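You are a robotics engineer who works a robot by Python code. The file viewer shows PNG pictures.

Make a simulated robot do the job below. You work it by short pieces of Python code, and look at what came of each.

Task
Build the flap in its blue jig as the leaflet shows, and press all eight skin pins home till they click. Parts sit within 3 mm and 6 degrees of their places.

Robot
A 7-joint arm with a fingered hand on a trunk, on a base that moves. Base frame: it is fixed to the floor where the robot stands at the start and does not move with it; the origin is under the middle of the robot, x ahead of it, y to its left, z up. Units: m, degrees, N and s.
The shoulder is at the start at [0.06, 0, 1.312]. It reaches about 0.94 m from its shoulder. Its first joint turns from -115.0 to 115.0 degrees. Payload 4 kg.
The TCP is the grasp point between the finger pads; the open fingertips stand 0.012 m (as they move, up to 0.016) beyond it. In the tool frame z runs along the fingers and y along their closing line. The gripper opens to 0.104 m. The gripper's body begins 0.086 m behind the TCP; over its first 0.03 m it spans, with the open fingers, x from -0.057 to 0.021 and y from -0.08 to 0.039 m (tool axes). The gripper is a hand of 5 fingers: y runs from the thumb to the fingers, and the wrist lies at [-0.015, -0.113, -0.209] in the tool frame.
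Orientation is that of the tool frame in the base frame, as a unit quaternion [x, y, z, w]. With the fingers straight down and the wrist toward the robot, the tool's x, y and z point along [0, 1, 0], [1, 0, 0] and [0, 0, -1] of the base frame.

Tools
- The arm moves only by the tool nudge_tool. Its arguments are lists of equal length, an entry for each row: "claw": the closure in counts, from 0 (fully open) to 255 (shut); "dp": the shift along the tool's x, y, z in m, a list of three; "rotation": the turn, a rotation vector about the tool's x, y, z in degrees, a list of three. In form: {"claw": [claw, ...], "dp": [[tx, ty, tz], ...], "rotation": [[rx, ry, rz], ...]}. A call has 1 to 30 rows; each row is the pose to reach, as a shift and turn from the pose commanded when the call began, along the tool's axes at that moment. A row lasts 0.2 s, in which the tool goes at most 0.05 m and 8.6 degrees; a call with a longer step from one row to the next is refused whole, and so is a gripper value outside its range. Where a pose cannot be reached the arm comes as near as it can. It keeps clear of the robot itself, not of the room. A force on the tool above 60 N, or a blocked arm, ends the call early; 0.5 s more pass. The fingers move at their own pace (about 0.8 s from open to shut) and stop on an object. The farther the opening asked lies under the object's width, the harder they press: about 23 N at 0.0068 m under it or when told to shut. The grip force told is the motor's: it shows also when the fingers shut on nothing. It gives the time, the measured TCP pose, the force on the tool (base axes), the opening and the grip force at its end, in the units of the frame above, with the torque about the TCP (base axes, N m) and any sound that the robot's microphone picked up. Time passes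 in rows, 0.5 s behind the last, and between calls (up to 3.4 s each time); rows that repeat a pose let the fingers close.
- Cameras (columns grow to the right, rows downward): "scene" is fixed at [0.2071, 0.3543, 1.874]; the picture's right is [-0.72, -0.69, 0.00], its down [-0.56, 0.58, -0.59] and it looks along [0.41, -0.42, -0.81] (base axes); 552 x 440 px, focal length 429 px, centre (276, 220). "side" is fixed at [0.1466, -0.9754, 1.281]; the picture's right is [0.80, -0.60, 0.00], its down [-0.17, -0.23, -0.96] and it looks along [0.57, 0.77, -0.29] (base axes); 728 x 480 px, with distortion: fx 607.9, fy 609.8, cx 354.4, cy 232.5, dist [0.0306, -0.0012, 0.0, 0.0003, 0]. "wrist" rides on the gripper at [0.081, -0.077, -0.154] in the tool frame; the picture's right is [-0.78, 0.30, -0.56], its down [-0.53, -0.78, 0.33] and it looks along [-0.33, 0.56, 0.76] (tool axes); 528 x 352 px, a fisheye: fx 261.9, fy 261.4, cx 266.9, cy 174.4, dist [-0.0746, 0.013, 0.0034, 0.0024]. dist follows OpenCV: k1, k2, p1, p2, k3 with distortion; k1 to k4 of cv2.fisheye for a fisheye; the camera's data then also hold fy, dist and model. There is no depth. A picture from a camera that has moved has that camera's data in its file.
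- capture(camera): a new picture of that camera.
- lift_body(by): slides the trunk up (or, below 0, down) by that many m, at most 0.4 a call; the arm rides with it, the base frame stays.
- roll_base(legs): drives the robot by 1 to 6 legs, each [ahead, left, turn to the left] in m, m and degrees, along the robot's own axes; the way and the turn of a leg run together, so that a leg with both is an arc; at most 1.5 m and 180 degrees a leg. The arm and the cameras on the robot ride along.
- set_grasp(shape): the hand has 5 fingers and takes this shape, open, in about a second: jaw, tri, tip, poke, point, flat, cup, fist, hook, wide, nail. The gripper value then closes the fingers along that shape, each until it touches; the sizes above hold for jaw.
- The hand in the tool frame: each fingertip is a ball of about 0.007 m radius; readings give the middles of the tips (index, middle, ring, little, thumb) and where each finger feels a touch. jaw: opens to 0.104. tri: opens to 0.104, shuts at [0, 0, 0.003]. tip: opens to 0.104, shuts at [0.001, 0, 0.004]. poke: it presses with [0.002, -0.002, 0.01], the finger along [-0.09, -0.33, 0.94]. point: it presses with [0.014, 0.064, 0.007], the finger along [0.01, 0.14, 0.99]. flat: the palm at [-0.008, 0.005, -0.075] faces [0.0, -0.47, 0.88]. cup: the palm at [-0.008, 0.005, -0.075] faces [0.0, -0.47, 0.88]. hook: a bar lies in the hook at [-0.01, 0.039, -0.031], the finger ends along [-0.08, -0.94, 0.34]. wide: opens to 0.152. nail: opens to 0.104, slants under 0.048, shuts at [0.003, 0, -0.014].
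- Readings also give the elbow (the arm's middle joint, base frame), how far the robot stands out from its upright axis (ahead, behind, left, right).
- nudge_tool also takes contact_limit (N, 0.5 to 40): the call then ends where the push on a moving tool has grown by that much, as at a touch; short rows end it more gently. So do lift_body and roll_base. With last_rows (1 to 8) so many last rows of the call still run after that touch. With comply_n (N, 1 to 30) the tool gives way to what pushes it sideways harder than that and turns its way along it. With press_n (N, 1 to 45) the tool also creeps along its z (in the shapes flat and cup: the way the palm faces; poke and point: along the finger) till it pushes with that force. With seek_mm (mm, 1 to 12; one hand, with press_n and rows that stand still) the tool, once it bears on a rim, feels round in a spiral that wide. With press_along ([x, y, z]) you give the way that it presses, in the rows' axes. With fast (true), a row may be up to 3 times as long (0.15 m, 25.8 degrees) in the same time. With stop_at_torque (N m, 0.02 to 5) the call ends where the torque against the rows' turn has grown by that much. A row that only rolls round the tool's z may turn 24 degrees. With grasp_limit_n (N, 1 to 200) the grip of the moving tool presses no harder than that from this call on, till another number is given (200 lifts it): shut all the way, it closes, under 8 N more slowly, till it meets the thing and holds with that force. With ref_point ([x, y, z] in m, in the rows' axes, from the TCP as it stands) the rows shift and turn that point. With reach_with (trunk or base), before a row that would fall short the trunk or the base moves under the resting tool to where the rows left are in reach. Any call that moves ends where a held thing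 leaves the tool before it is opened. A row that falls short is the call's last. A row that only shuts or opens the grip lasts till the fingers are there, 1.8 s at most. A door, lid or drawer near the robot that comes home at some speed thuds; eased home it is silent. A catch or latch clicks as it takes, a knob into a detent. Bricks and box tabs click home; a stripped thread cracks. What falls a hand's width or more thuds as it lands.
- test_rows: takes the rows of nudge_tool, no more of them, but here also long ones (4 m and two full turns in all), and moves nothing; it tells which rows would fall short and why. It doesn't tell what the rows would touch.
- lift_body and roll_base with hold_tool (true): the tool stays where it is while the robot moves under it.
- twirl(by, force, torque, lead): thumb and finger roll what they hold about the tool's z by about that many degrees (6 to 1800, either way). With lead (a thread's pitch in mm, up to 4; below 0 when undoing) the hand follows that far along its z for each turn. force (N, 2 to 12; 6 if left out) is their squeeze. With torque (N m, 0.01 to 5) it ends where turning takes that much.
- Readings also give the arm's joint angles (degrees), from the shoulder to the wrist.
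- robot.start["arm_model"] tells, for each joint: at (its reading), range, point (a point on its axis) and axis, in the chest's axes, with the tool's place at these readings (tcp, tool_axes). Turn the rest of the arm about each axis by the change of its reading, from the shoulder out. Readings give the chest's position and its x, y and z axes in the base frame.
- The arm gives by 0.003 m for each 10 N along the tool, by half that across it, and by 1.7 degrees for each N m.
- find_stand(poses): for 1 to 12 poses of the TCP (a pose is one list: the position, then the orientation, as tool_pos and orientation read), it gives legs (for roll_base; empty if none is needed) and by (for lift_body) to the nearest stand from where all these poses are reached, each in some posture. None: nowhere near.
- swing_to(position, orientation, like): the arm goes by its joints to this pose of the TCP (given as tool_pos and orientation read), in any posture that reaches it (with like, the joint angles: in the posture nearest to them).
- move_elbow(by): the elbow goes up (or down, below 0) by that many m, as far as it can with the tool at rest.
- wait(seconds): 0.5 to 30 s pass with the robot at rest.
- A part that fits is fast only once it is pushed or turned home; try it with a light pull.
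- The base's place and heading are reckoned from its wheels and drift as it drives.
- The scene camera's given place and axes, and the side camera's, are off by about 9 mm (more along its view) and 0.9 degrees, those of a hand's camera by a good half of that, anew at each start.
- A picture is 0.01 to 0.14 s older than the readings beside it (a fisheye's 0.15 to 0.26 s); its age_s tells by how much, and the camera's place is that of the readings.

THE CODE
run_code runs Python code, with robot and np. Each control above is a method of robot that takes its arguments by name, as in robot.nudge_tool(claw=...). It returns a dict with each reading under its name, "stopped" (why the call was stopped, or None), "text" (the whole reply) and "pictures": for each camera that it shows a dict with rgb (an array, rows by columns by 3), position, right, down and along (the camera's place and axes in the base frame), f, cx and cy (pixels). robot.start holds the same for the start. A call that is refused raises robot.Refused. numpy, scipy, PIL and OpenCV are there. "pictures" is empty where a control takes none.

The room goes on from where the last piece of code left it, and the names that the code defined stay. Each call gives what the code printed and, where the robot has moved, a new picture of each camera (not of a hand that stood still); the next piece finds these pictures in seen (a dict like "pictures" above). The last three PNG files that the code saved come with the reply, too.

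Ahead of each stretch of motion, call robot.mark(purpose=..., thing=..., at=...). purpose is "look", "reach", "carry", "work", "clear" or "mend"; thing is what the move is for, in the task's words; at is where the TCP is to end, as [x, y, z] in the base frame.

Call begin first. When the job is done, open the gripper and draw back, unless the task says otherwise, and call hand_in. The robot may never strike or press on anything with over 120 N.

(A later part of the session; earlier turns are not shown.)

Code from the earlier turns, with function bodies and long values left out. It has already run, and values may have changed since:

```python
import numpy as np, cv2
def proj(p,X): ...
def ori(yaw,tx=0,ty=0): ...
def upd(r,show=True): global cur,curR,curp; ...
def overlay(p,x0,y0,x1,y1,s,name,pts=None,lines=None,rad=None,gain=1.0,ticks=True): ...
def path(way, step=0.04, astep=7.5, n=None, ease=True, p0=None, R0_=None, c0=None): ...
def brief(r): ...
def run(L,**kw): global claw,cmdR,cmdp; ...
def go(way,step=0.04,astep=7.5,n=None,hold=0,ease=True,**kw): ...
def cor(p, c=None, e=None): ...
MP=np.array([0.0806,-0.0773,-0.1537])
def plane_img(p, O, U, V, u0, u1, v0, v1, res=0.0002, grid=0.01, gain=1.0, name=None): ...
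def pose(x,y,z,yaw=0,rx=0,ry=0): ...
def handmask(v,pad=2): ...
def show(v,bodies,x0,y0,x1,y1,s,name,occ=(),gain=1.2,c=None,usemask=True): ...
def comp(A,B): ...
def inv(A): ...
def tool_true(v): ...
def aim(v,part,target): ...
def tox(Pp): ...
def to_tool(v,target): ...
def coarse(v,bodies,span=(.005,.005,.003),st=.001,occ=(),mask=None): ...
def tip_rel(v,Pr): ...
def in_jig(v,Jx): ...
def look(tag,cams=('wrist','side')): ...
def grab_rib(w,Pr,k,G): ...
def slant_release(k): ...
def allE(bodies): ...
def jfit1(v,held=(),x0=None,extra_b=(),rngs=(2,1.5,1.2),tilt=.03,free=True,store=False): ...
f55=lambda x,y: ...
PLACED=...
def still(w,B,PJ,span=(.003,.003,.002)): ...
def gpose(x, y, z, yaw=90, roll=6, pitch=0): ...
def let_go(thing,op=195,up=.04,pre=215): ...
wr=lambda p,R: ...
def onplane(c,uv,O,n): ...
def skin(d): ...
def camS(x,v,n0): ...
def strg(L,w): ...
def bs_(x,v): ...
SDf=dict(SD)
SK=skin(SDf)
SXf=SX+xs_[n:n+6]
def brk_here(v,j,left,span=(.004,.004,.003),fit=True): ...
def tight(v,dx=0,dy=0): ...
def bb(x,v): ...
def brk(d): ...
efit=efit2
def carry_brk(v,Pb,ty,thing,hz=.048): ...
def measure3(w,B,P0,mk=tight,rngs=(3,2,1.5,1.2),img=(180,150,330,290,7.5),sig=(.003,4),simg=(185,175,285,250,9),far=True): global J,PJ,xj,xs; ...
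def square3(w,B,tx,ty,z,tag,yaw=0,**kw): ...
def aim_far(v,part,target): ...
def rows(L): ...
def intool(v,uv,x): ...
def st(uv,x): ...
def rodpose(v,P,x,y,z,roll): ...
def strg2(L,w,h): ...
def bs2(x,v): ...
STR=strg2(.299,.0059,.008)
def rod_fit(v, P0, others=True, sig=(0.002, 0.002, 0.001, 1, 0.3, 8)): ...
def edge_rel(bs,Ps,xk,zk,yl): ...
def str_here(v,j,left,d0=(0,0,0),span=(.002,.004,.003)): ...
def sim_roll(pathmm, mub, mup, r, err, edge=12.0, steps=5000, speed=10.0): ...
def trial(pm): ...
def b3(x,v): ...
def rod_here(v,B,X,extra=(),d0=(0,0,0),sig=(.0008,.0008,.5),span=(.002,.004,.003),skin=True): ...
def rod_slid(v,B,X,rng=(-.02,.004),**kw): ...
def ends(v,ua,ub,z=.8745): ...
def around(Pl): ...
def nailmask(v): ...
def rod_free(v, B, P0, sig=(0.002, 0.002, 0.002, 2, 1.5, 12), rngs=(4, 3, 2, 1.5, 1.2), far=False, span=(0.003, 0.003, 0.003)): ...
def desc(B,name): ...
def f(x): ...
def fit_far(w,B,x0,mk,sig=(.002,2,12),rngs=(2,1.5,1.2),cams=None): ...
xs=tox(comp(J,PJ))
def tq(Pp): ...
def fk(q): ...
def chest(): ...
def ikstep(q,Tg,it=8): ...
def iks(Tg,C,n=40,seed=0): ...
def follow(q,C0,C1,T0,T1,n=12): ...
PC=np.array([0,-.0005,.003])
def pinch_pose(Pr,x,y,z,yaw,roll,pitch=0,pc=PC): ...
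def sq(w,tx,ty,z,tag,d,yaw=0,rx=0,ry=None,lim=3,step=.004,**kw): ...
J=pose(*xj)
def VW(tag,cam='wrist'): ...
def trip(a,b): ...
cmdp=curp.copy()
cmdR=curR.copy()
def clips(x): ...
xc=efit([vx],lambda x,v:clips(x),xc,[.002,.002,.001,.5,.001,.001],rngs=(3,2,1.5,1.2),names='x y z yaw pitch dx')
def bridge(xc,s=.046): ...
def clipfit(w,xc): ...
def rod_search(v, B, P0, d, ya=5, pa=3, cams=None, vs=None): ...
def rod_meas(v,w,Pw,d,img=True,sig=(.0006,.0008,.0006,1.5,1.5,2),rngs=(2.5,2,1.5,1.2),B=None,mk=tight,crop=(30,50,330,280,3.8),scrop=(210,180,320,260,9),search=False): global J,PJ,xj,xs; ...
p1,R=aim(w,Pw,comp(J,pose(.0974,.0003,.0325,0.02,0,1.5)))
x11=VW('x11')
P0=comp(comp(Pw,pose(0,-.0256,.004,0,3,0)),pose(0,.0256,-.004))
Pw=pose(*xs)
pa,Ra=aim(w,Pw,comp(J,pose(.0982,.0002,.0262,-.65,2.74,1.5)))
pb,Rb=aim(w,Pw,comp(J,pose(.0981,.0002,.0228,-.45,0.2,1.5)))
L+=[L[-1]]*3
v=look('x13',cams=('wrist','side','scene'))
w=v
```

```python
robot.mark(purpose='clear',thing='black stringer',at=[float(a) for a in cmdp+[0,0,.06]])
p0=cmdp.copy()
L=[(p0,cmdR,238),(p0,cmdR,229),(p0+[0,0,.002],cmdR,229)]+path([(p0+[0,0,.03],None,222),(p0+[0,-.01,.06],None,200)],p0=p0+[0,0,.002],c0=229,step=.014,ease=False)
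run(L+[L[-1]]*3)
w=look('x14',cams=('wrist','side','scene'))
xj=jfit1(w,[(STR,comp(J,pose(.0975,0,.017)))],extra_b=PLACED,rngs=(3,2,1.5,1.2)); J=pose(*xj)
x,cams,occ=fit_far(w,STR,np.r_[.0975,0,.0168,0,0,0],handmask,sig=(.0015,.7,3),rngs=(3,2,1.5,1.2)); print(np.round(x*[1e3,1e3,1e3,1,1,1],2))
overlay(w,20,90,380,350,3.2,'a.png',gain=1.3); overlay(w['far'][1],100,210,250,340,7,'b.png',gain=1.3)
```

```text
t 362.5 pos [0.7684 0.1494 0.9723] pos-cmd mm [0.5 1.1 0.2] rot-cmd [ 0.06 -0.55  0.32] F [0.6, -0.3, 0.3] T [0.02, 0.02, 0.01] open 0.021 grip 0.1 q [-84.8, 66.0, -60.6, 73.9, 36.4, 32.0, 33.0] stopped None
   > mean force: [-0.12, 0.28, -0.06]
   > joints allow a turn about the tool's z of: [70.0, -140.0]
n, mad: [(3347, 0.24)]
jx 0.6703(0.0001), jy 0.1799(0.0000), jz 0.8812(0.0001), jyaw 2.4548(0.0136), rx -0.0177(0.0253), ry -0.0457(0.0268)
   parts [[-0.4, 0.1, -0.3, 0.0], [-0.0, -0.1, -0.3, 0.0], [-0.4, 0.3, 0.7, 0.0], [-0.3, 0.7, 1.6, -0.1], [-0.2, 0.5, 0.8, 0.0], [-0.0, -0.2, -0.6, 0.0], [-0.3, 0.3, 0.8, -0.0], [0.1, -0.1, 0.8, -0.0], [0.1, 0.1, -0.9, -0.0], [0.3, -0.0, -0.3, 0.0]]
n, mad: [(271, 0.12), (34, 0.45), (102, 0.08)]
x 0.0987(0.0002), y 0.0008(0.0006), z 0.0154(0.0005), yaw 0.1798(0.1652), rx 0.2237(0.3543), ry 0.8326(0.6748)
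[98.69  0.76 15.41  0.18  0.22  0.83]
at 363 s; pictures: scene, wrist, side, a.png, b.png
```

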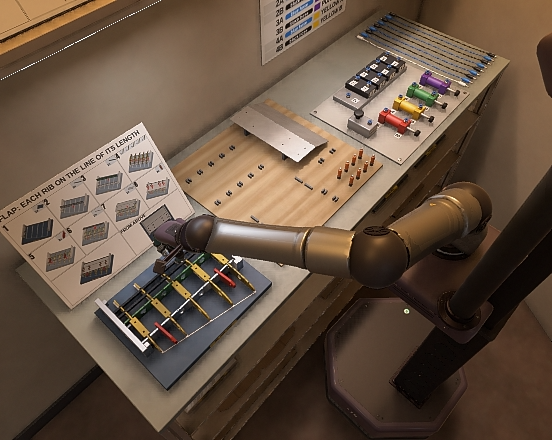

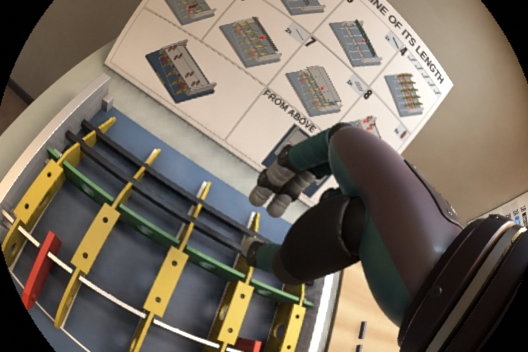

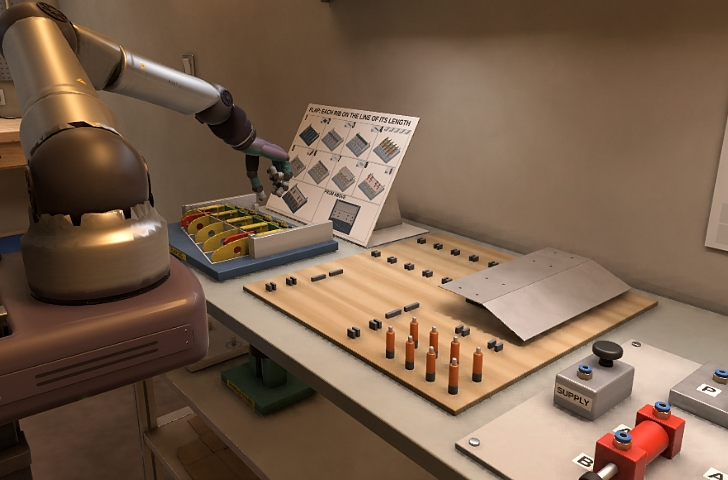

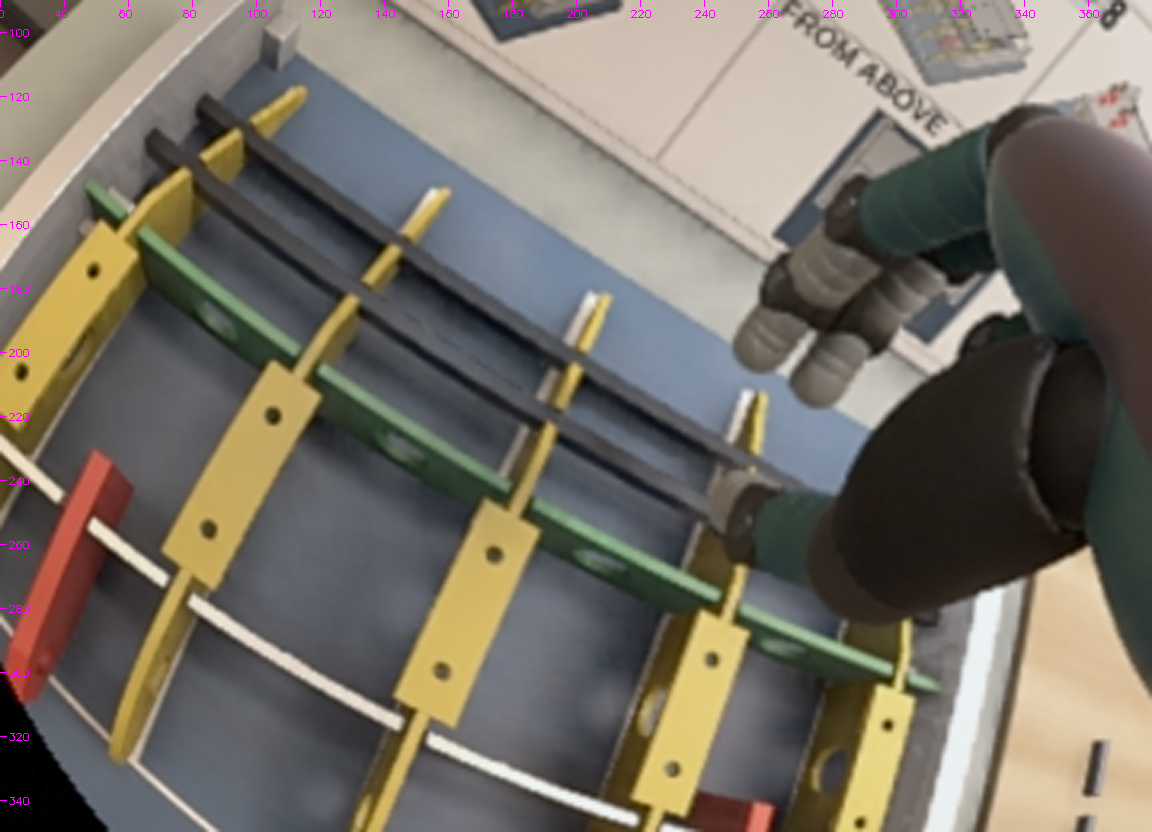

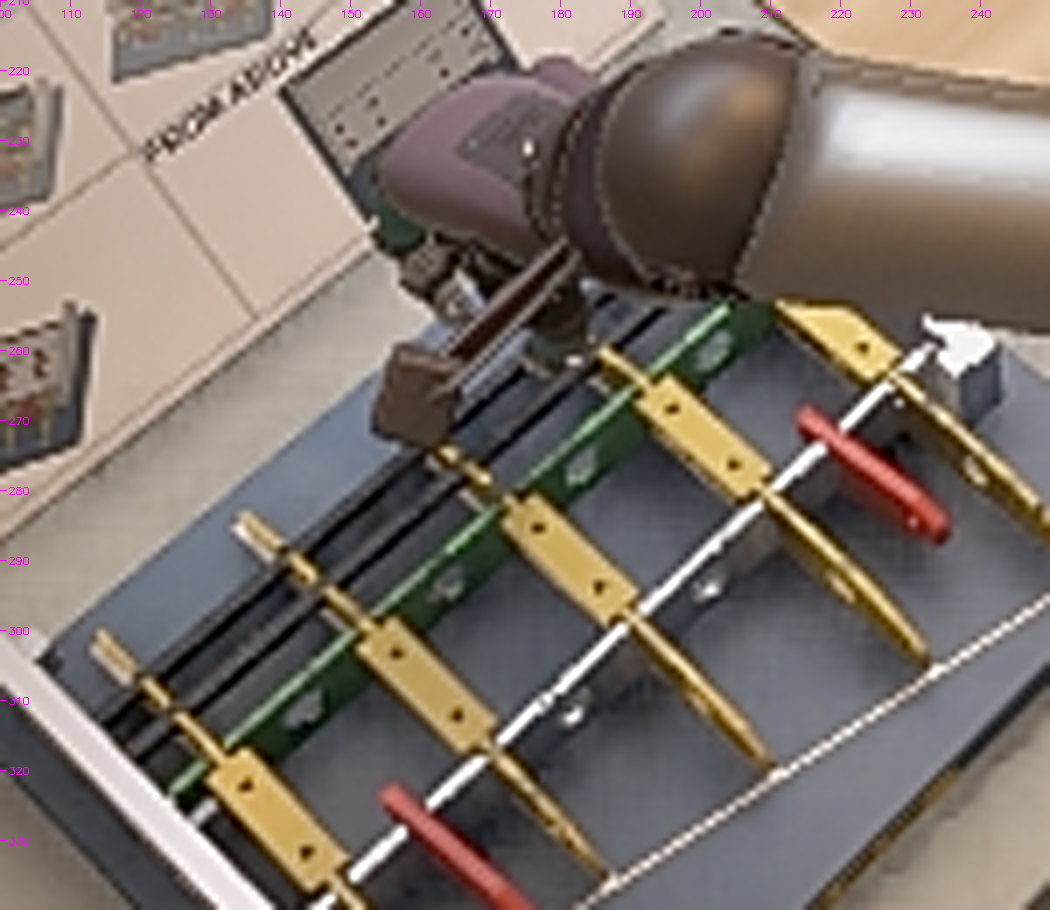

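```python
PLACED.append((STR,pose(.0977,0,.0166)))
def hole_fit(v,c,X0,r=.0025,win=.0048,dark=True,res=.0001):
    # centre of a round hole on the plane z=X0[2]; returns x,y,r,contrast
    im=plane_img(c,X0,[1,0,0],[0,1,0],-win,win,-win,win,res=res,grid=0).astype(np.float32); g=im[:,:,:2].mean(2); n=g.shape[0]
    from scipy.ndimage import map_coordinates
    cx=cy=(n-1)/2; th=np.linspace(0,2*np.pi,48,endpoint=False); rr=np.arange(.4*r,1.75*r,res/2)/res
    yy,xx=np.mgrid[:n,:n]; wgt=np.clip(np.percentile(g,65)-g-.25*np.ptp(g),0,None)*(np.hypot(xx-cx,yy-cy)<.9*n/2); cx=(wgt*xx).sum()/wgt.sum(); cy=(wgt*yy).sum()/wgt.sum()
    for it in range(3):
        P=map_coordinates(g,[cy+np.outer(np.sin(th),rr),cx+np.outer(np.cos(th),rr)],order=1,mode='nearest'); D=np.gradient(P,axis=1); k=D.argmax(1); e=rr[k]
        A=np.c_[np.cos(th),np.sin(th),np.ones(48)]; ww=np.ones(48)
        for j in range(4): s=np.linalg.lstsq(A*ww[:,None],e*ww,rcond=None)[0]; ww=1/np.sqrt(1+((e-A@s)/1.5)**2)
        cx+=s[0]; cy+=s[1]
    return np.array([X0[0]+(cx-(n-1)/2)*res,X0[1]-(cy-(n-1)/2)*res,s[2]*res]),np.median(np.abs(e-A@s))*res
HN=[(x_,y_) for y_ in (.13,.065,-.065,-.13) for x_ in (.018,.052)]
acc={h:[] for h in HN}
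for tag in ['x14','x13','x11','x10','x9','v12']:
    u=VW(tag); c=in_jig(u,u['jig']); m=handmask(u)
    for h in HN:
        X0=np.array([*h,.0363]); px=proj(c,X0)[0]
        if not(12<px[0]<515 and 8<px[1]<343) or m[int(px[1]),int(px[0])]: continue
        f,e=hole_fit(u,c,X0); acc[h].append(np.r_[(f-[*h,0])*1e3,e*1e3])
for h in HN: print(h,np.round(acc[h],2).tolist())
```

```text
(0.018, 0.13) [[-0.31, 0.12, 2.13, 0.12], [-0.3, 0.02, 2.19, 0.08], [-0.34, 0.1, 2.09, 0.13], [-0.1, -0.05, 2.07, 0.17], [-0.39, 0.03, 2.21, 0.12]]
(0.052, 0.13) [[-0.21, -0.88, 1.96, 0.16], [-0.14, -0.84, 2.19, 0.08], [-0.21, -0.88, 2.21, 0.13], [-0.21, -0.94, 2.08, 0.15], [-0.15, -0.86, 2.17, 0.1], [-0.4, -0.76, 2.12, 0.11]]
(0.018, 0.065) [[-0.52, 0.09, 2.25, 0.1], [-0.3, 0.22, 2.24, 0.08], [-0.2, 0.18, 2.2, 0.09], [-0.16, 0.18, 2.24, 0.1], [-0.13, 0.24, 2.25, 0.11], [-0.51, 0.25, 2.23, 0.11]]
(0.052, 0.065) [[-0.55, -0.43, 2.19, 0.13], [-0.36, -0.31, 2.23, 0.08], [-0.27, -0.3, 2.21, 0.13], [-0.16, -0.35, 2.26, 0.1], [-0.04, -0.29, 2.22, 0.1], [-0.46, -0.23, 2.28, 0.1]]
(0.018, -0.065) [[-0.4, -0.1, 2.17, 0.14], [-0.22, 0.54, 2.2, 0.15], [0.07, 0.36, 2.25, 0.11], [0.25, 0.29, 2.24, 0.09], [0.14, 0.39, 2.25, 0.12]]
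(0.052, -0.065) [[-0.31, -0.52, 2.12, 0.15], [-0.19, -0.1, 2.27, 0.12], [0.02, -0.23, 2.23, 0.12], [-0.11, -0.21, 2.17, 0.16], [-0.02, -0.39, 2.16, 0.16], [-0.39, -0.34, 2.23, 0.14]]
(0.018, -0.13) []
(0.052, -0.13) [[-0.48, 0.02, 1.87, 0.2], [-0.18, 0.54, 2.11, 0.16], [0.01, 0.55, 1.88, 0.29], [0.21, 0.71, 2.07, 0.12], [0.15, 0.49, 2.02, 0.21]]
at 363 s; pictures: none, as the robot has not moved
```

```python
FH={h:(np.array(h)+np.median(np.array(acc[h])[:,:2],0)*1e-3 if acc[h] else np.array(h)) for h in HN}
SKP=pose(*SXf); XE=SDf['x0']; XR=np.array([SDf['x1'],0,SDf['z1']-.001])
def arc(Pk,phi,d=.012,th=55,y=0,lift=(0,0,0)):
    # skin turned about its rear edge by phi; hand pinches d from the front edge
    Q=comp(comp(comp(Pk,pose(*(XR+lift))),pose(0,0,0,0,0,phi)),pose(*-XR)); c=Q[0]+Q[1]@[XE+d,y,-.0005]; g=comp(Pk,gpose(0,0,0,0,th))
    return Q,(c-g[1]@PC,g[1])
C0=chest(); q0=np.array(cur['joint angles']); print(C0[0])
Gp=arc(SKP,0)[1]; Gpre=(Gp[0]+SKP[1]@[-.035,0,.012],Gp[1]); Gmid=(np.array([.86,-.14,1.0]),ori(-50,-25))
for nm,C1 in [('trunk-8',(C0[0]-[0,0,.08],C0[1])),('trunk-12',(C0[0]-[0,0,.12],C0[1])),('base',(C0[0]+[-.008,.16,0],C0[1]))]:
    q,Q=follow(q0,C0,C1,(curp,curR),(curp,curR)); print(nm)
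    T=(curp,curR)
    for T1 in [Gmid,Gpre,Gp,arc(SKP,30,th=48)[1],arc(SKP,60,th=35)[1]]:
        q,Q=follow(q,C1,C1,T,T1,15); T=T1; P_=fk(q)[2]; print('   ',np.round(T1[0],3),np.round(Q[-1]),'elbow',np.round(C1[0]+C1[1]@P_[3],2),'wrist',np.round(C1[0]+C1[1]@P_[5],3))
```

```text
[ 0.241  -0.3271  1.1398]
trunk-8
    [ 0.86 -0.14  1.  ] [-78.  78. -90.  79.  25.  55.  65.   0.] elbow [0.38 0.01 1.13] wrist [ 0.726 -0.003  1.142]
    [ 0.942 -0.317  0.925] [-38. 102. -99.  32.  13.  94.  95.   0.] elbow [ 0.57 -0.12  0.99] wrist [ 0.918 -0.081  0.952]
    [ 0.944 -0.352  0.913] [-38. 104. -99.  37.  13.  89.  96.   0.] elbow [ 0.57 -0.12  0.98] wrist [ 0.919 -0.116  0.94 ]
    [ 0.945 -0.387  0.986] [-39.  95. -98.  46.  15.  80.  87.   0.] elbow [ 0.57 -0.11  1.03] wrist [ 0.921 -0.157  1.041]
    [ 0.948 -0.455  1.032] [-33.  84. -94.  50.  19.  74.  77.   0.] elbow [ 0.59 -0.14  1.1 ] wrist [ 0.925 -0.242  1.138]
trunk-12
    [ 0.86 -0.14  1.  ] [-77.  74. -91.  77.  22.  57.  64.   0.] elbow [0.38 0.   1.11] wrist [ 0.726 -0.003  1.142]
    [ 0.942 -0.317  0.925] [-39.  99. -99.  35.  11.  92.  92.   0.] elbow [ 0.57 -0.11  0.96] wrist [ 0.918 -0.081  0.952]
    [ 0.944 -0.352  0.913] [-39. 100. -99.  40.  12.  87.  93.   0.] elbow [ 0.57 -0.11  0.96] wrist [ 0.919 -0.116  0.94 ]
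    [ 0.945 -0.387  0.986] [-39.  91. -98.  46.  13.  81.  84.   0.] elbow [ 0.58 -0.11  1.01] wrist [ 0.921 -0.157  1.041]
    [ 0.948 -0.455  1.032] [-32.  80. -94.  48.  17.  76.  74.   0.] elbow [ 0.59 -0.14  1.08] wrist [ 0.925 -0.242  1.138]
base
    [ 0.86 -0.14  1.  ] [-69.  83. -84.  97.  42.  30.  49.   0.] elbow [0.42 0.16 1.18] wrist [ 0.726 -0.003  1.142]
    [ 0.942 -0.317  0.925] [ -28.  114. -107.   40.   24.   78.   98.    0.] elbow [ 0.58 -0.02  1.  ] wrist [ 0.918 -0.081  0.952]
    [ 0.944 -0.352  0.913] [ -25.  115. -107.   39.   24.   75.  100.    0.] elbow [ 0.58 -0.04  0.99] wrist [ 0.919 -0.116  0.94 ]
    [ 0.945 -0.387  0.986] [ -25.  106. -104.   49.   27.   66.   88.    0.] elbow [ 0.6  -0.02  1.04] wrist [ 0.921 -0.157  1.041]
    [ 0.948 -0.455  1.032] [-18.  94. -98.  49.  32.  60.  74.   0.] elbow [ 0.63 -0.06  1.11] wrist [ 0.925 -0.242  1.138]
at 363 s; pictures: none, as the robot has not moved
```

```python
SKP=pose(*(SXf+[-.001,.001,-.0005,0,0,0]))
Gp=arc(SKP,0)[1]; Gpre=(Gp[0]+SKP[1]@[-.024,0,.004],Gp[1]); Ghi=(Gpre[0]+[0,0,.085],Gpre[1])
way=[(np.array([.78,.04,1.0]),ori(-15,-8),205),(np.array([.85,-.2,1.02]),ori(-62,-28),205),(Ghi[0],Ghi[1],205)]
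L=path(way,step=.04,astep=7); print(len(L))
La=np.array([.90,-.02,.867]); Lb=np.array([1.053,-.016,1.127])
def dleaf(X):
    u=Lb-La; t=np.clip((X-La)@u/(u@u),0,1); Y=La+t*u; d=X-Y
    if d[1]>0: d[1]=0
    return np.linalg.norm(d)
q=q0.copy()
for i,(pp,RR,c) in enumerate(L):
    q,e=ikstep(q,comp(inv(C0),(pp,RR))); W=pp+RR@[-.015,-.113,-.209]; Cm=pp+RR@MP
    if i%2==0 or i==len(L)-1: print(np.round(pp,3),np.round(W,3),round(dleaf(W),3),round(dleaf(Cm),3),round(dleaf(pp),3),np.round(q),round(e,4))
print(dleaf(W-[0,0,.085]))
```

```text
18
[0.769 0.133 0.977] [0.639 0.11  1.174] 0.381 0.323 0.168 [-86.  66. -62.  76.  36.  33.  34.] 0.0
[0.776 0.068 0.995] [0.638 0.075 1.188] 0.389 0.314 0.172 [-89.  66. -69.  82.  34.  36.  41.] 0.0
[ 0.787 -0.     1.005] [0.643 0.046 1.189] 0.385 0.292 0.167 [-90.  70. -76.  87.  33.  40.  49.] 0.0
[ 0.803 -0.066  1.012] [0.66  0.021 1.182] 0.367 0.262 0.164 [-88.  75. -81.  89.  31.  45.  57.] 0.0
[ 0.822 -0.129  1.017] [ 0.69  -0.003  1.171] 0.335 0.224 0.181 [-84.  81. -85.  87.  29.  50.  64.] 0.0
[ 0.844 -0.186  1.02 ] [ 0.731 -0.026  1.156] 0.293 0.18 0.209 [-77.  86. -88.  83.  27.  57.  72.] 0.0
[ 0.869 -0.236  1.019] [ 0.78  -0.043  1.126] 0.236 0.135 0.241 [-68.  93. -92.  75.  24.  64.  79.] 0.0
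[ 0.901 -0.282  1.012] [ 0.84  -0.063  1.083] 0.167 0.107 0.274 [-57.  99. -95.  61.  19.  74.  86.] 0.0
[ 0.934 -0.319  1.004] [ 0.903 -0.086  1.039] 0.109 0.127 0.304 [-43. 103. -99.  41.  15.  88.  94.] 0.0
[ 0.942 -0.327  1.002] [ 0.918 -0.092  1.029] 0.1 0.138 0.31 [ -38.  103. -100.   34.   14.   92.   95.] 0.0
0.07653943183367048
at 363 s; pictures: none, as the robot has not moved
```

```python
robot.mark(purpose='reach',thing='skin',at=[float(a) for a in Gp[0]])
r=run(L); print(r['elbow'])
if not r['stopped'] and np.linalg.norm(curp-cmdp)<.008:
    r=robot.lift_body(by=-.07); upd(r,False); cmdp=curp.copy(); cmdR=curR.copy(); brief(r); print(r['elbow'],r['chest position'])
w=look('y0',cams=('wrist','side','scene'))
show(w,[(SK,SKP)],0,0,528,352,2.2,'a.png',gain=1.3); overlay(w['far'][0],340,170,600,350,4.5,'b.png',gain=1.3)
```

```text
t 366.8 pos [ 0.9443 -0.3242  1.0036] pos-cmd mm [2.4 2.8 2. ] rot-cmd [-0.01 -0.57  0.34] F [-0.7, 0.5, -0.3] T [0.0, 0.01, -0.02] open 0.0211 grip 0.1 q [-38.3, 102.3, -99.1, 33.3, 12.6, 92.6, 96.0] stopped None
   > joints allow a turn about the tool's z of: [10.0, -190.0]
[0.5724, -0.1213, 1.0646]
t 368.4 pos [ 0.9438 -0.3249  0.9334] pos-cmd mm [0. 0. 0.] rot-cmd [0. 0. 0.] F [-0.9, -0.3, -0.2] T [-0.02, -0.04, -0.02] open 0.0211 grip 0.0 q [-38.3, 103.1, -101.1, 33.4, 14.7, 92.6, 95.5] stopped None
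[0.5681, -0.122, 0.9926] [0.2412, -0.3277, 1.0727]
at 368 s; pictures: scene, wrist, side, a.png, b.png
```

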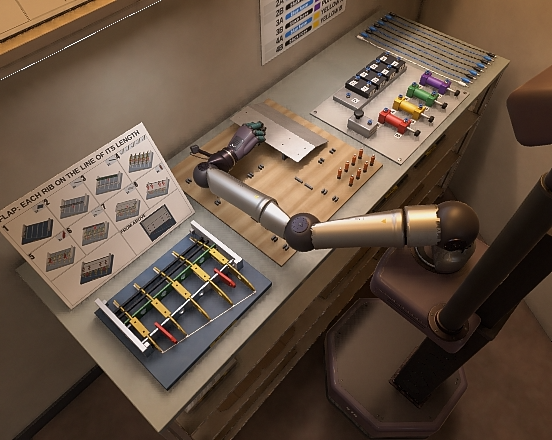

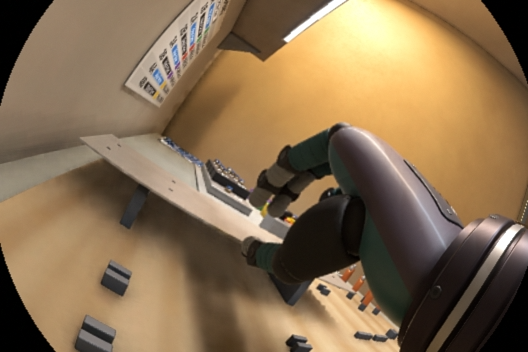

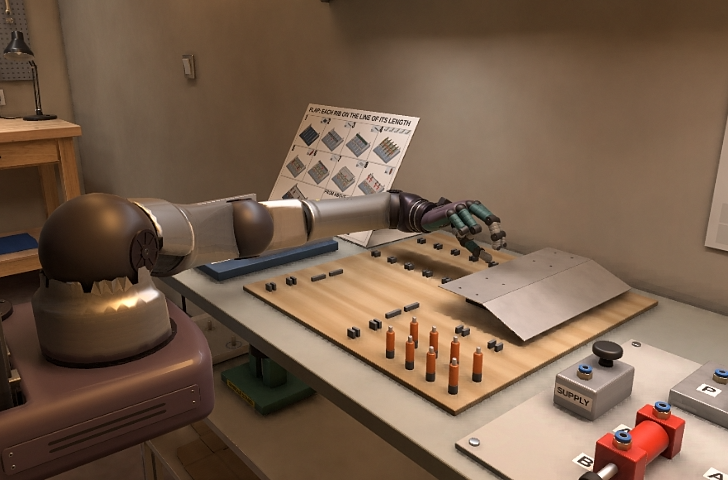

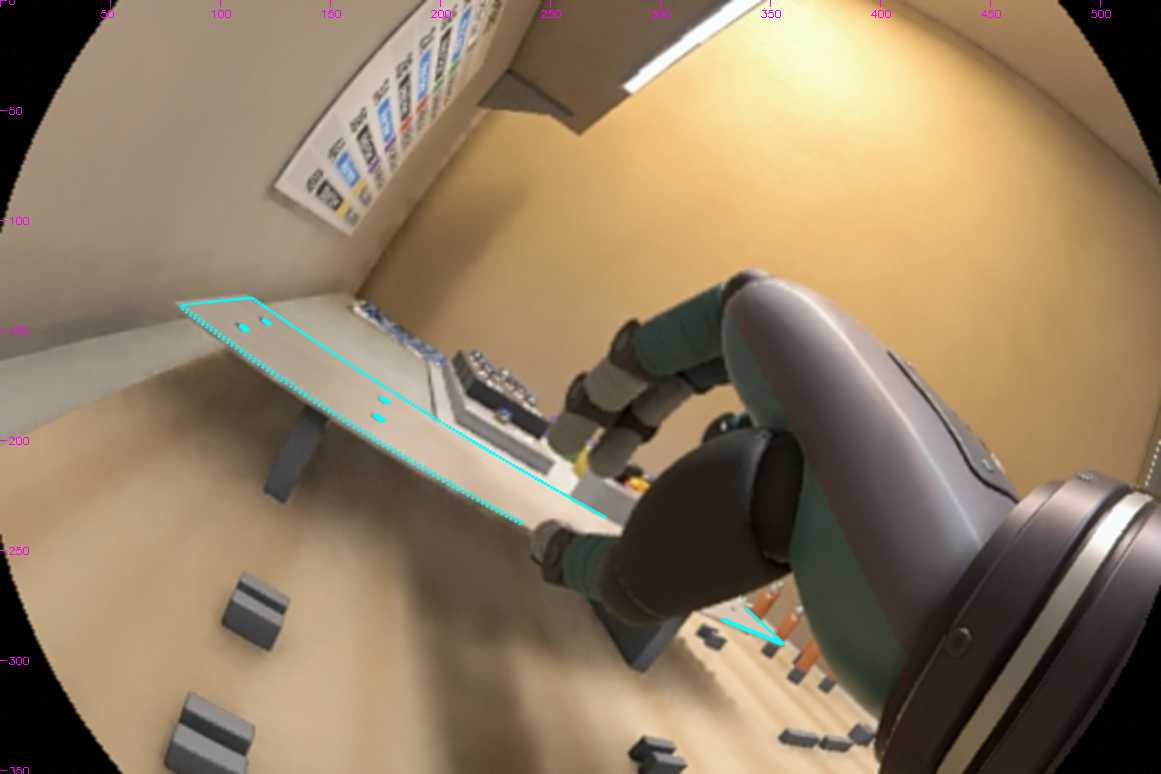

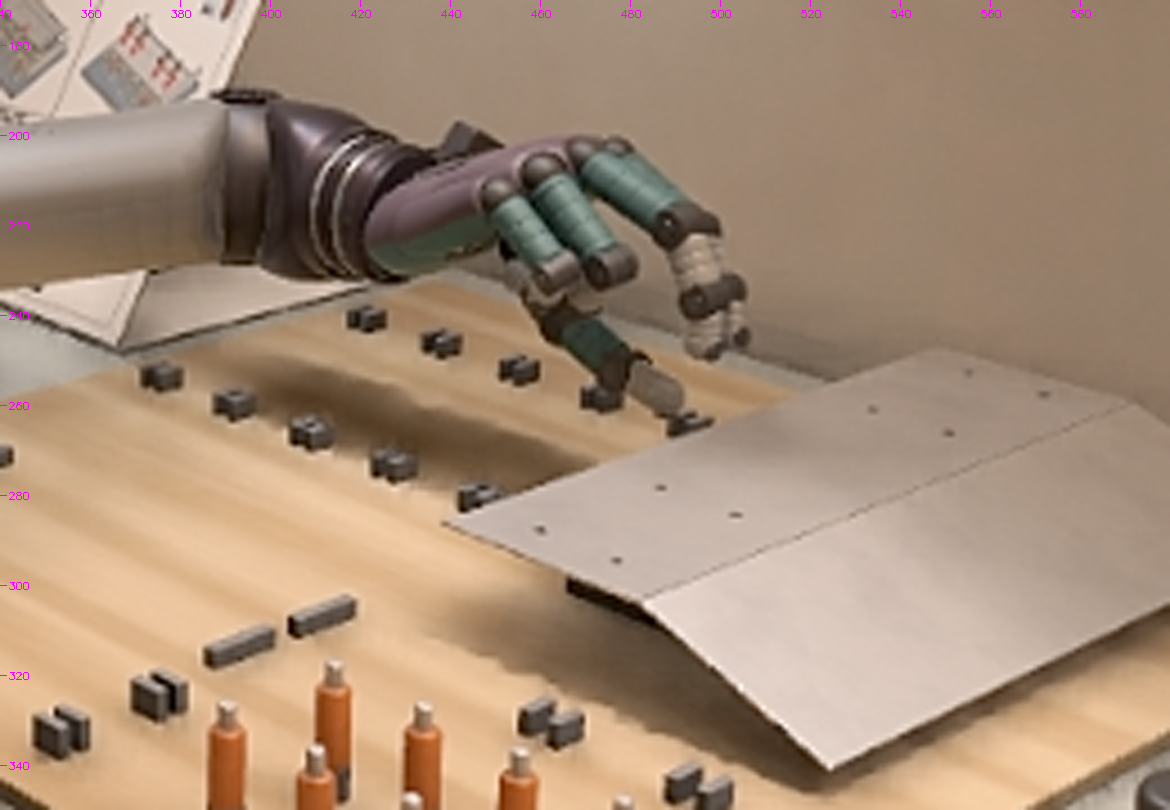

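```python
def skin_here(w,P0,xc=None,rngs=(4,3,2,1.5,1.2),sig=(.002,.002,.002,.4,.2,.2),span=(.003,.003,.003)):
    x0=tox(P0); x0[:3]+=coarse(w,[(SK,P0)],span=span)
    x=efit([w],lambda x,v:[(SK,pose(*x))],x0,list(sig),rngs=rngs,names='x y z yaw rx ry'); return pose(*x)
w['mask']=handmask(w)
def both(x): return [(SK,(SKP[0]+x[:3],SKP[1]))]+[(B,(q[0]+x[:3],q[1])) for B,q in clips(xc)]
d=coarse(w,both(np.zeros(3)),span=(.004,.004,.003)); d=efit([w],lambda x,v:both(x),d,[.003]*3,rngs=(3,2,1.5,1.2),names='dx dy dz')
Pk=skin_here(w,(SKP[0]+d,SKP[1]),span=(.001,.001,.001),rngs=(2,1.5,1.2)); tip_rel(w,Pk)
show(w,[(SK,Pk)]+both(d)[1:],50,110,380,340,3.5,'a.png',gain=1.3)
```

```text
n, mad: [(495, 0.3)]
dx 0.0029(0.0001), dy 0.0015(0.0001), dz -0.0004(0.0001)
n, mad: [(346, 0.2)]
x 0.9446(0.0006), y -0.3467(0.0008), z 0.9110(0.0002), yaw -87.4642(0.2748), rx -0.0001(0.0760), ry -0.0953(0.0801)
tips in part frame mm [[-9.5, 9.3, 34.3], [-9.4, -9.1, 34.8], [-30.7, -0.1, 5.7]]
at 368 s; pictures: a.png
```

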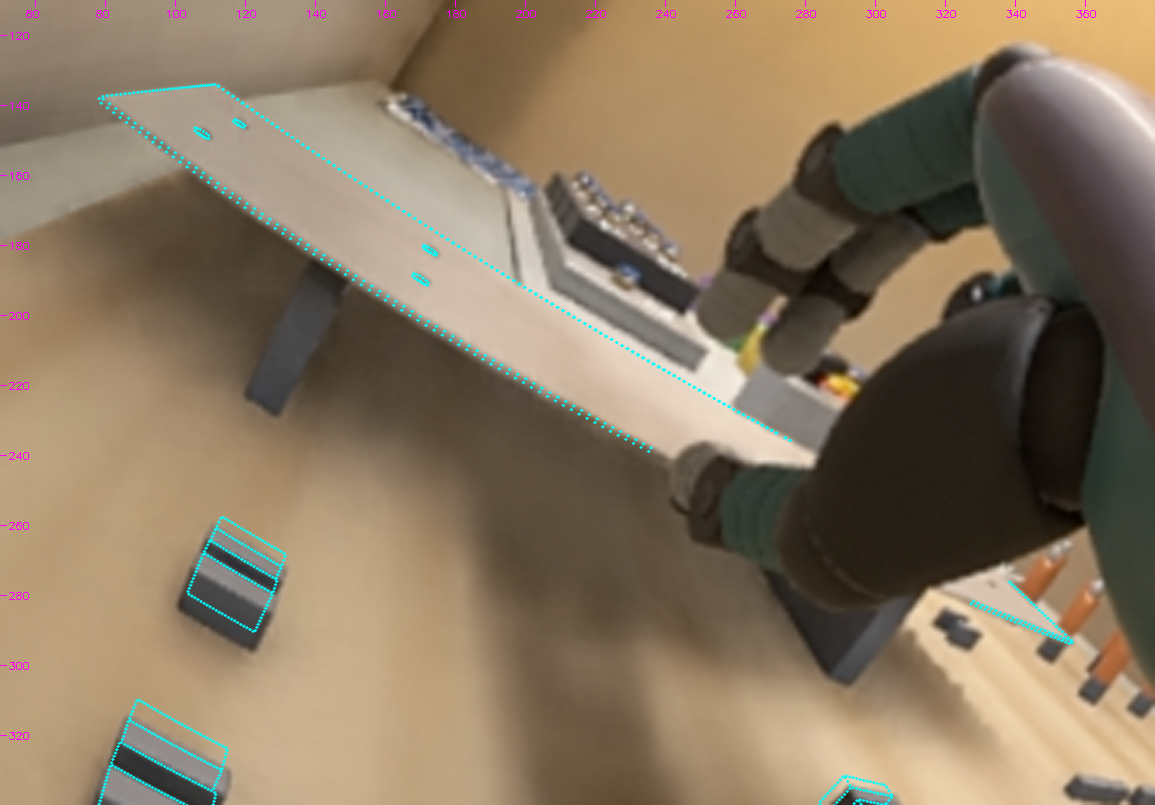

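```python
Ga=pinch_pose(Pk,XE-.006,0,.003,0,55); Gb=pinch_pose(Pk,XE+.013,0,.0003,0,55)
pa,Ra=to_tool(w,Ga); pb,Rb=to_tool(w,Gb); y0=w
r=go([(pa,Ra,205),(pb,Rb,212)],step=.008,hold=3,contact_limit=4); print(r['elbow'])
w=look('y1',cams=('wrist','side','scene')); w['mask']=handmask(w)
Pk=skin_here(w,Pk,span=(.003,.003,.003)); Q=tip_rel(w,Pk); print('centre',((Q[0]+Q[1])/4+Q[2]/2)*1e3)
show(w,[(SK,Pk)],40,70,380,340,3.4,'a.png',gain=1.3)
cs2=cor(w['far'][0]); T=tool_true(w); tipsW=T[0]+w['tips'][[0,1,4]]@T[1].T
overlay(cs2,430,210,570,310,8,'b.png',pts=tipsW+(SXf[:3]-Pk[0]),rad=.0065,gain=1.3)
```

```text
t 370.8 pos [ 0.9434 -0.3481  0.9113] pos-cmd mm [-1.1  0.9 -1.6] rot-cmd [-0.06  0.   -0.47] F [0.1, 0.0, 0.3] T [0.01, 0.03, 0.02] open 0.0185 grip 0.0 q [-37.7, 105.2, -99.9, 35.6, 14.6, 89.7, 97.0] stopped None
   > mean force: [0.37, -0.24, -0.03]
   > joints allow a turn about the tool's z of: [10.0, -200.0]
[0.5672, -0.1254, 0.9789]
n, mad: [(261, 0.12)]
x 0.9427(0.0009), y -0.3446(0.0017), z 0.9104(0.0003), yaw -87.4091(0.3337), rx 0.1369(0.0606), ry -0.0676(0.0817)
tips in part frame mm [[15.4, 9.6, 11.5], [15.3, -8.6, 11.4], [-4.1, -0.2, -14.2]]
centre [ 5.6293  0.1497 -1.3835]
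at 371 s; pictures: scene, wrist, side, a.png, b.png
```

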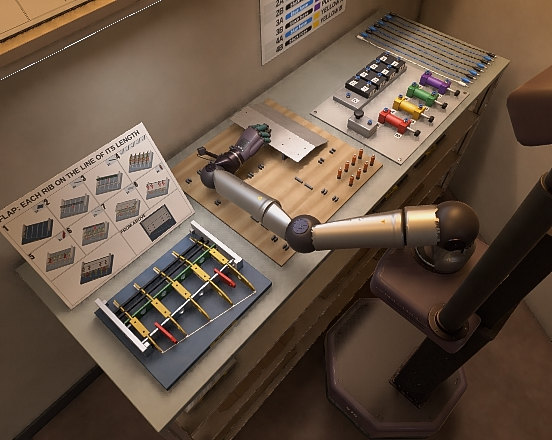

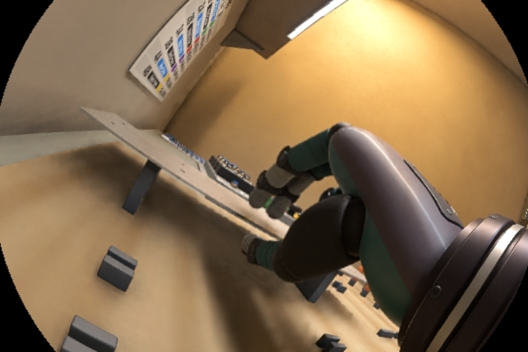

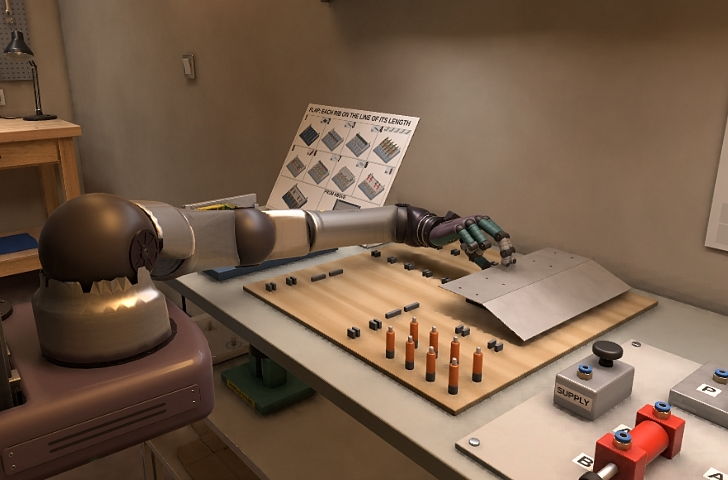

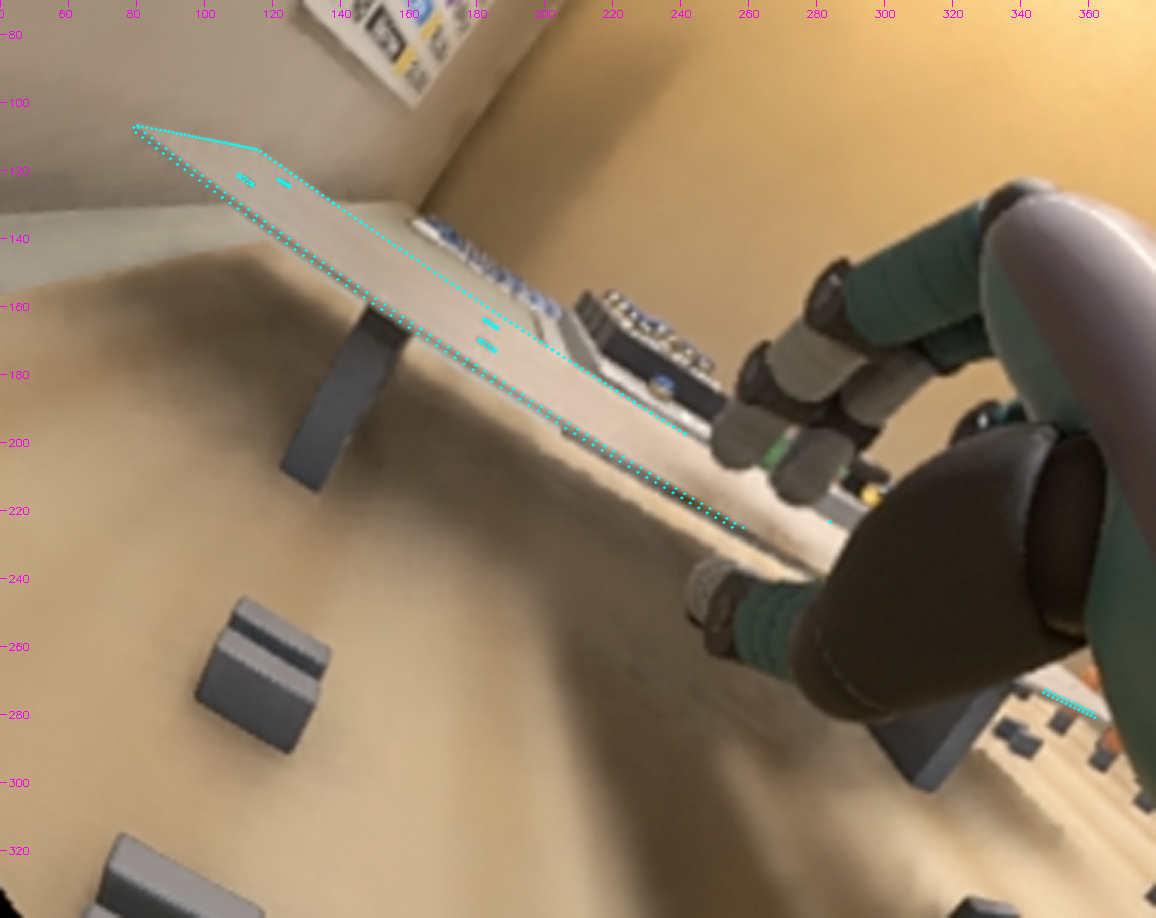

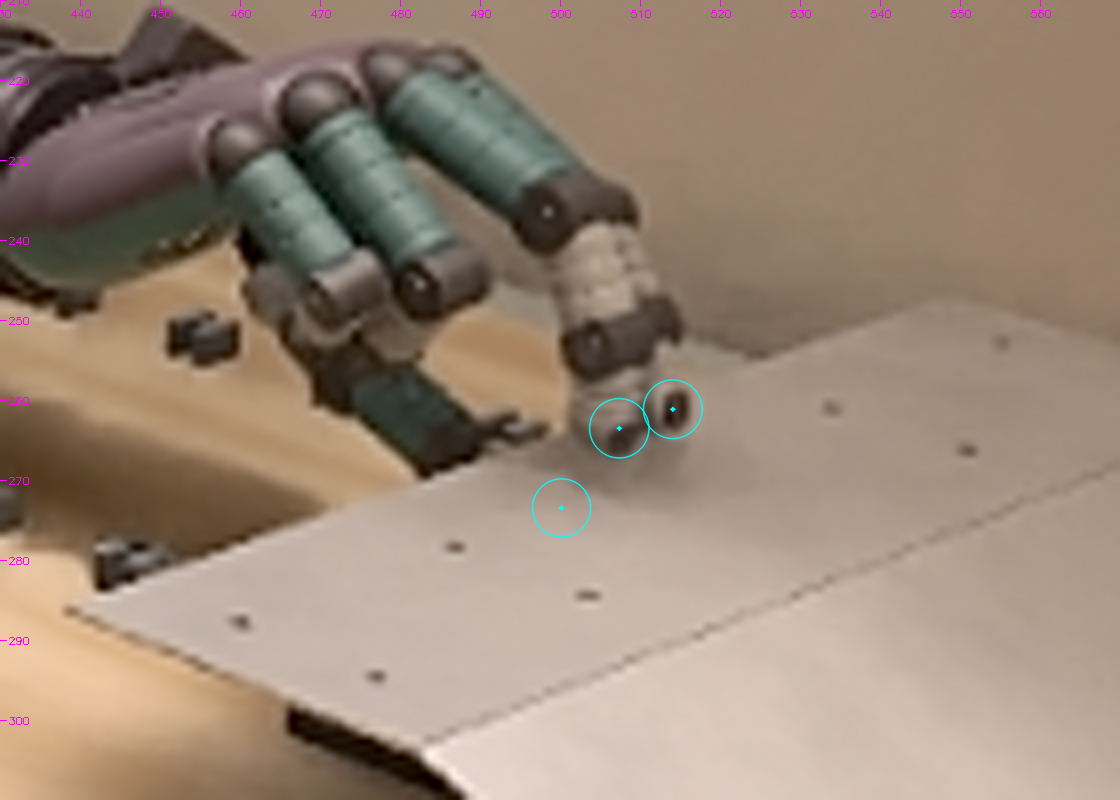

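```python
y1=w; p=cmdp+[0,0,.002]
run([(p,cmdR,c) for c in (224,236,246,255,255,255,255)],grasp_limit_n=18); print(cur['fingertips'])
w=look('y2',cams=('wrist','side','scene')); w['mask']=tight(w)
Pk2=skin_here(w,Pk,span=(.003,.003,.003),sig=(.002,.002,.002,.5,.5,2)); Q=tip_rel(w,Pk2); print('centre',((Q[0]+Q[1])/4+Q[2]/2)*1e3)
show(w,[(SK,Pk2)],40,70,380,340,3.4,'a.png',gain=1.3); overlay(w['far'][0],420,200,640,350,5,'b.png',gain=1.3)
```

```text
t 373.1 pos [ 0.943  -0.3477  0.9142] pos-cmd mm [-1.5  1.3 -0.7] rot-cmd [-0.47 -0.11 -0.16] F [0.6, -0.7, 1.9] T [-0.25, -0.05, 0.0] open 0.0067 grip 18.1 q [-37.7, 105.2, -100.1, 35.8, 14.3, 89.6, 96.8] stopped None
   > mean force: [0.17, -0.33, 1.17]
   > touch: [[0.0087, 0.0035, 0.0049], [-0.0059, 0.007, 0.0103], -, -, [0.0011, -0.0036, -0.0045]]
   > joints allow a turn about the tool's z of: [10.0, -200.0]
[[0.0079, 0.008, 0.0036], [-0.0095, 0.0099, 0.0026], [-0.0243, -0.0058, -0.0644], [-0.0363, -0.0076, -0.0689], [0.0, -0.0056, 0.0011]]
n, mad: [(336, 0.31)]
x 0.9374(0.0011), y -0.3437(0.0013), z 0.9148(0.0002), yaw -87.1821(0.3923), rx -0.0074(0.0756), ry -0.8482(0.0382)
tips in part frame mm [[11.3, 13.4, 2.3], [11.5, -4.0, 4.4], [1.4, 5.6, -7.4]]
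centre [ 6.4201  5.1603 -2.0042]
at 373 s; pictures: scene, wrist, side, a.png, b.png
```

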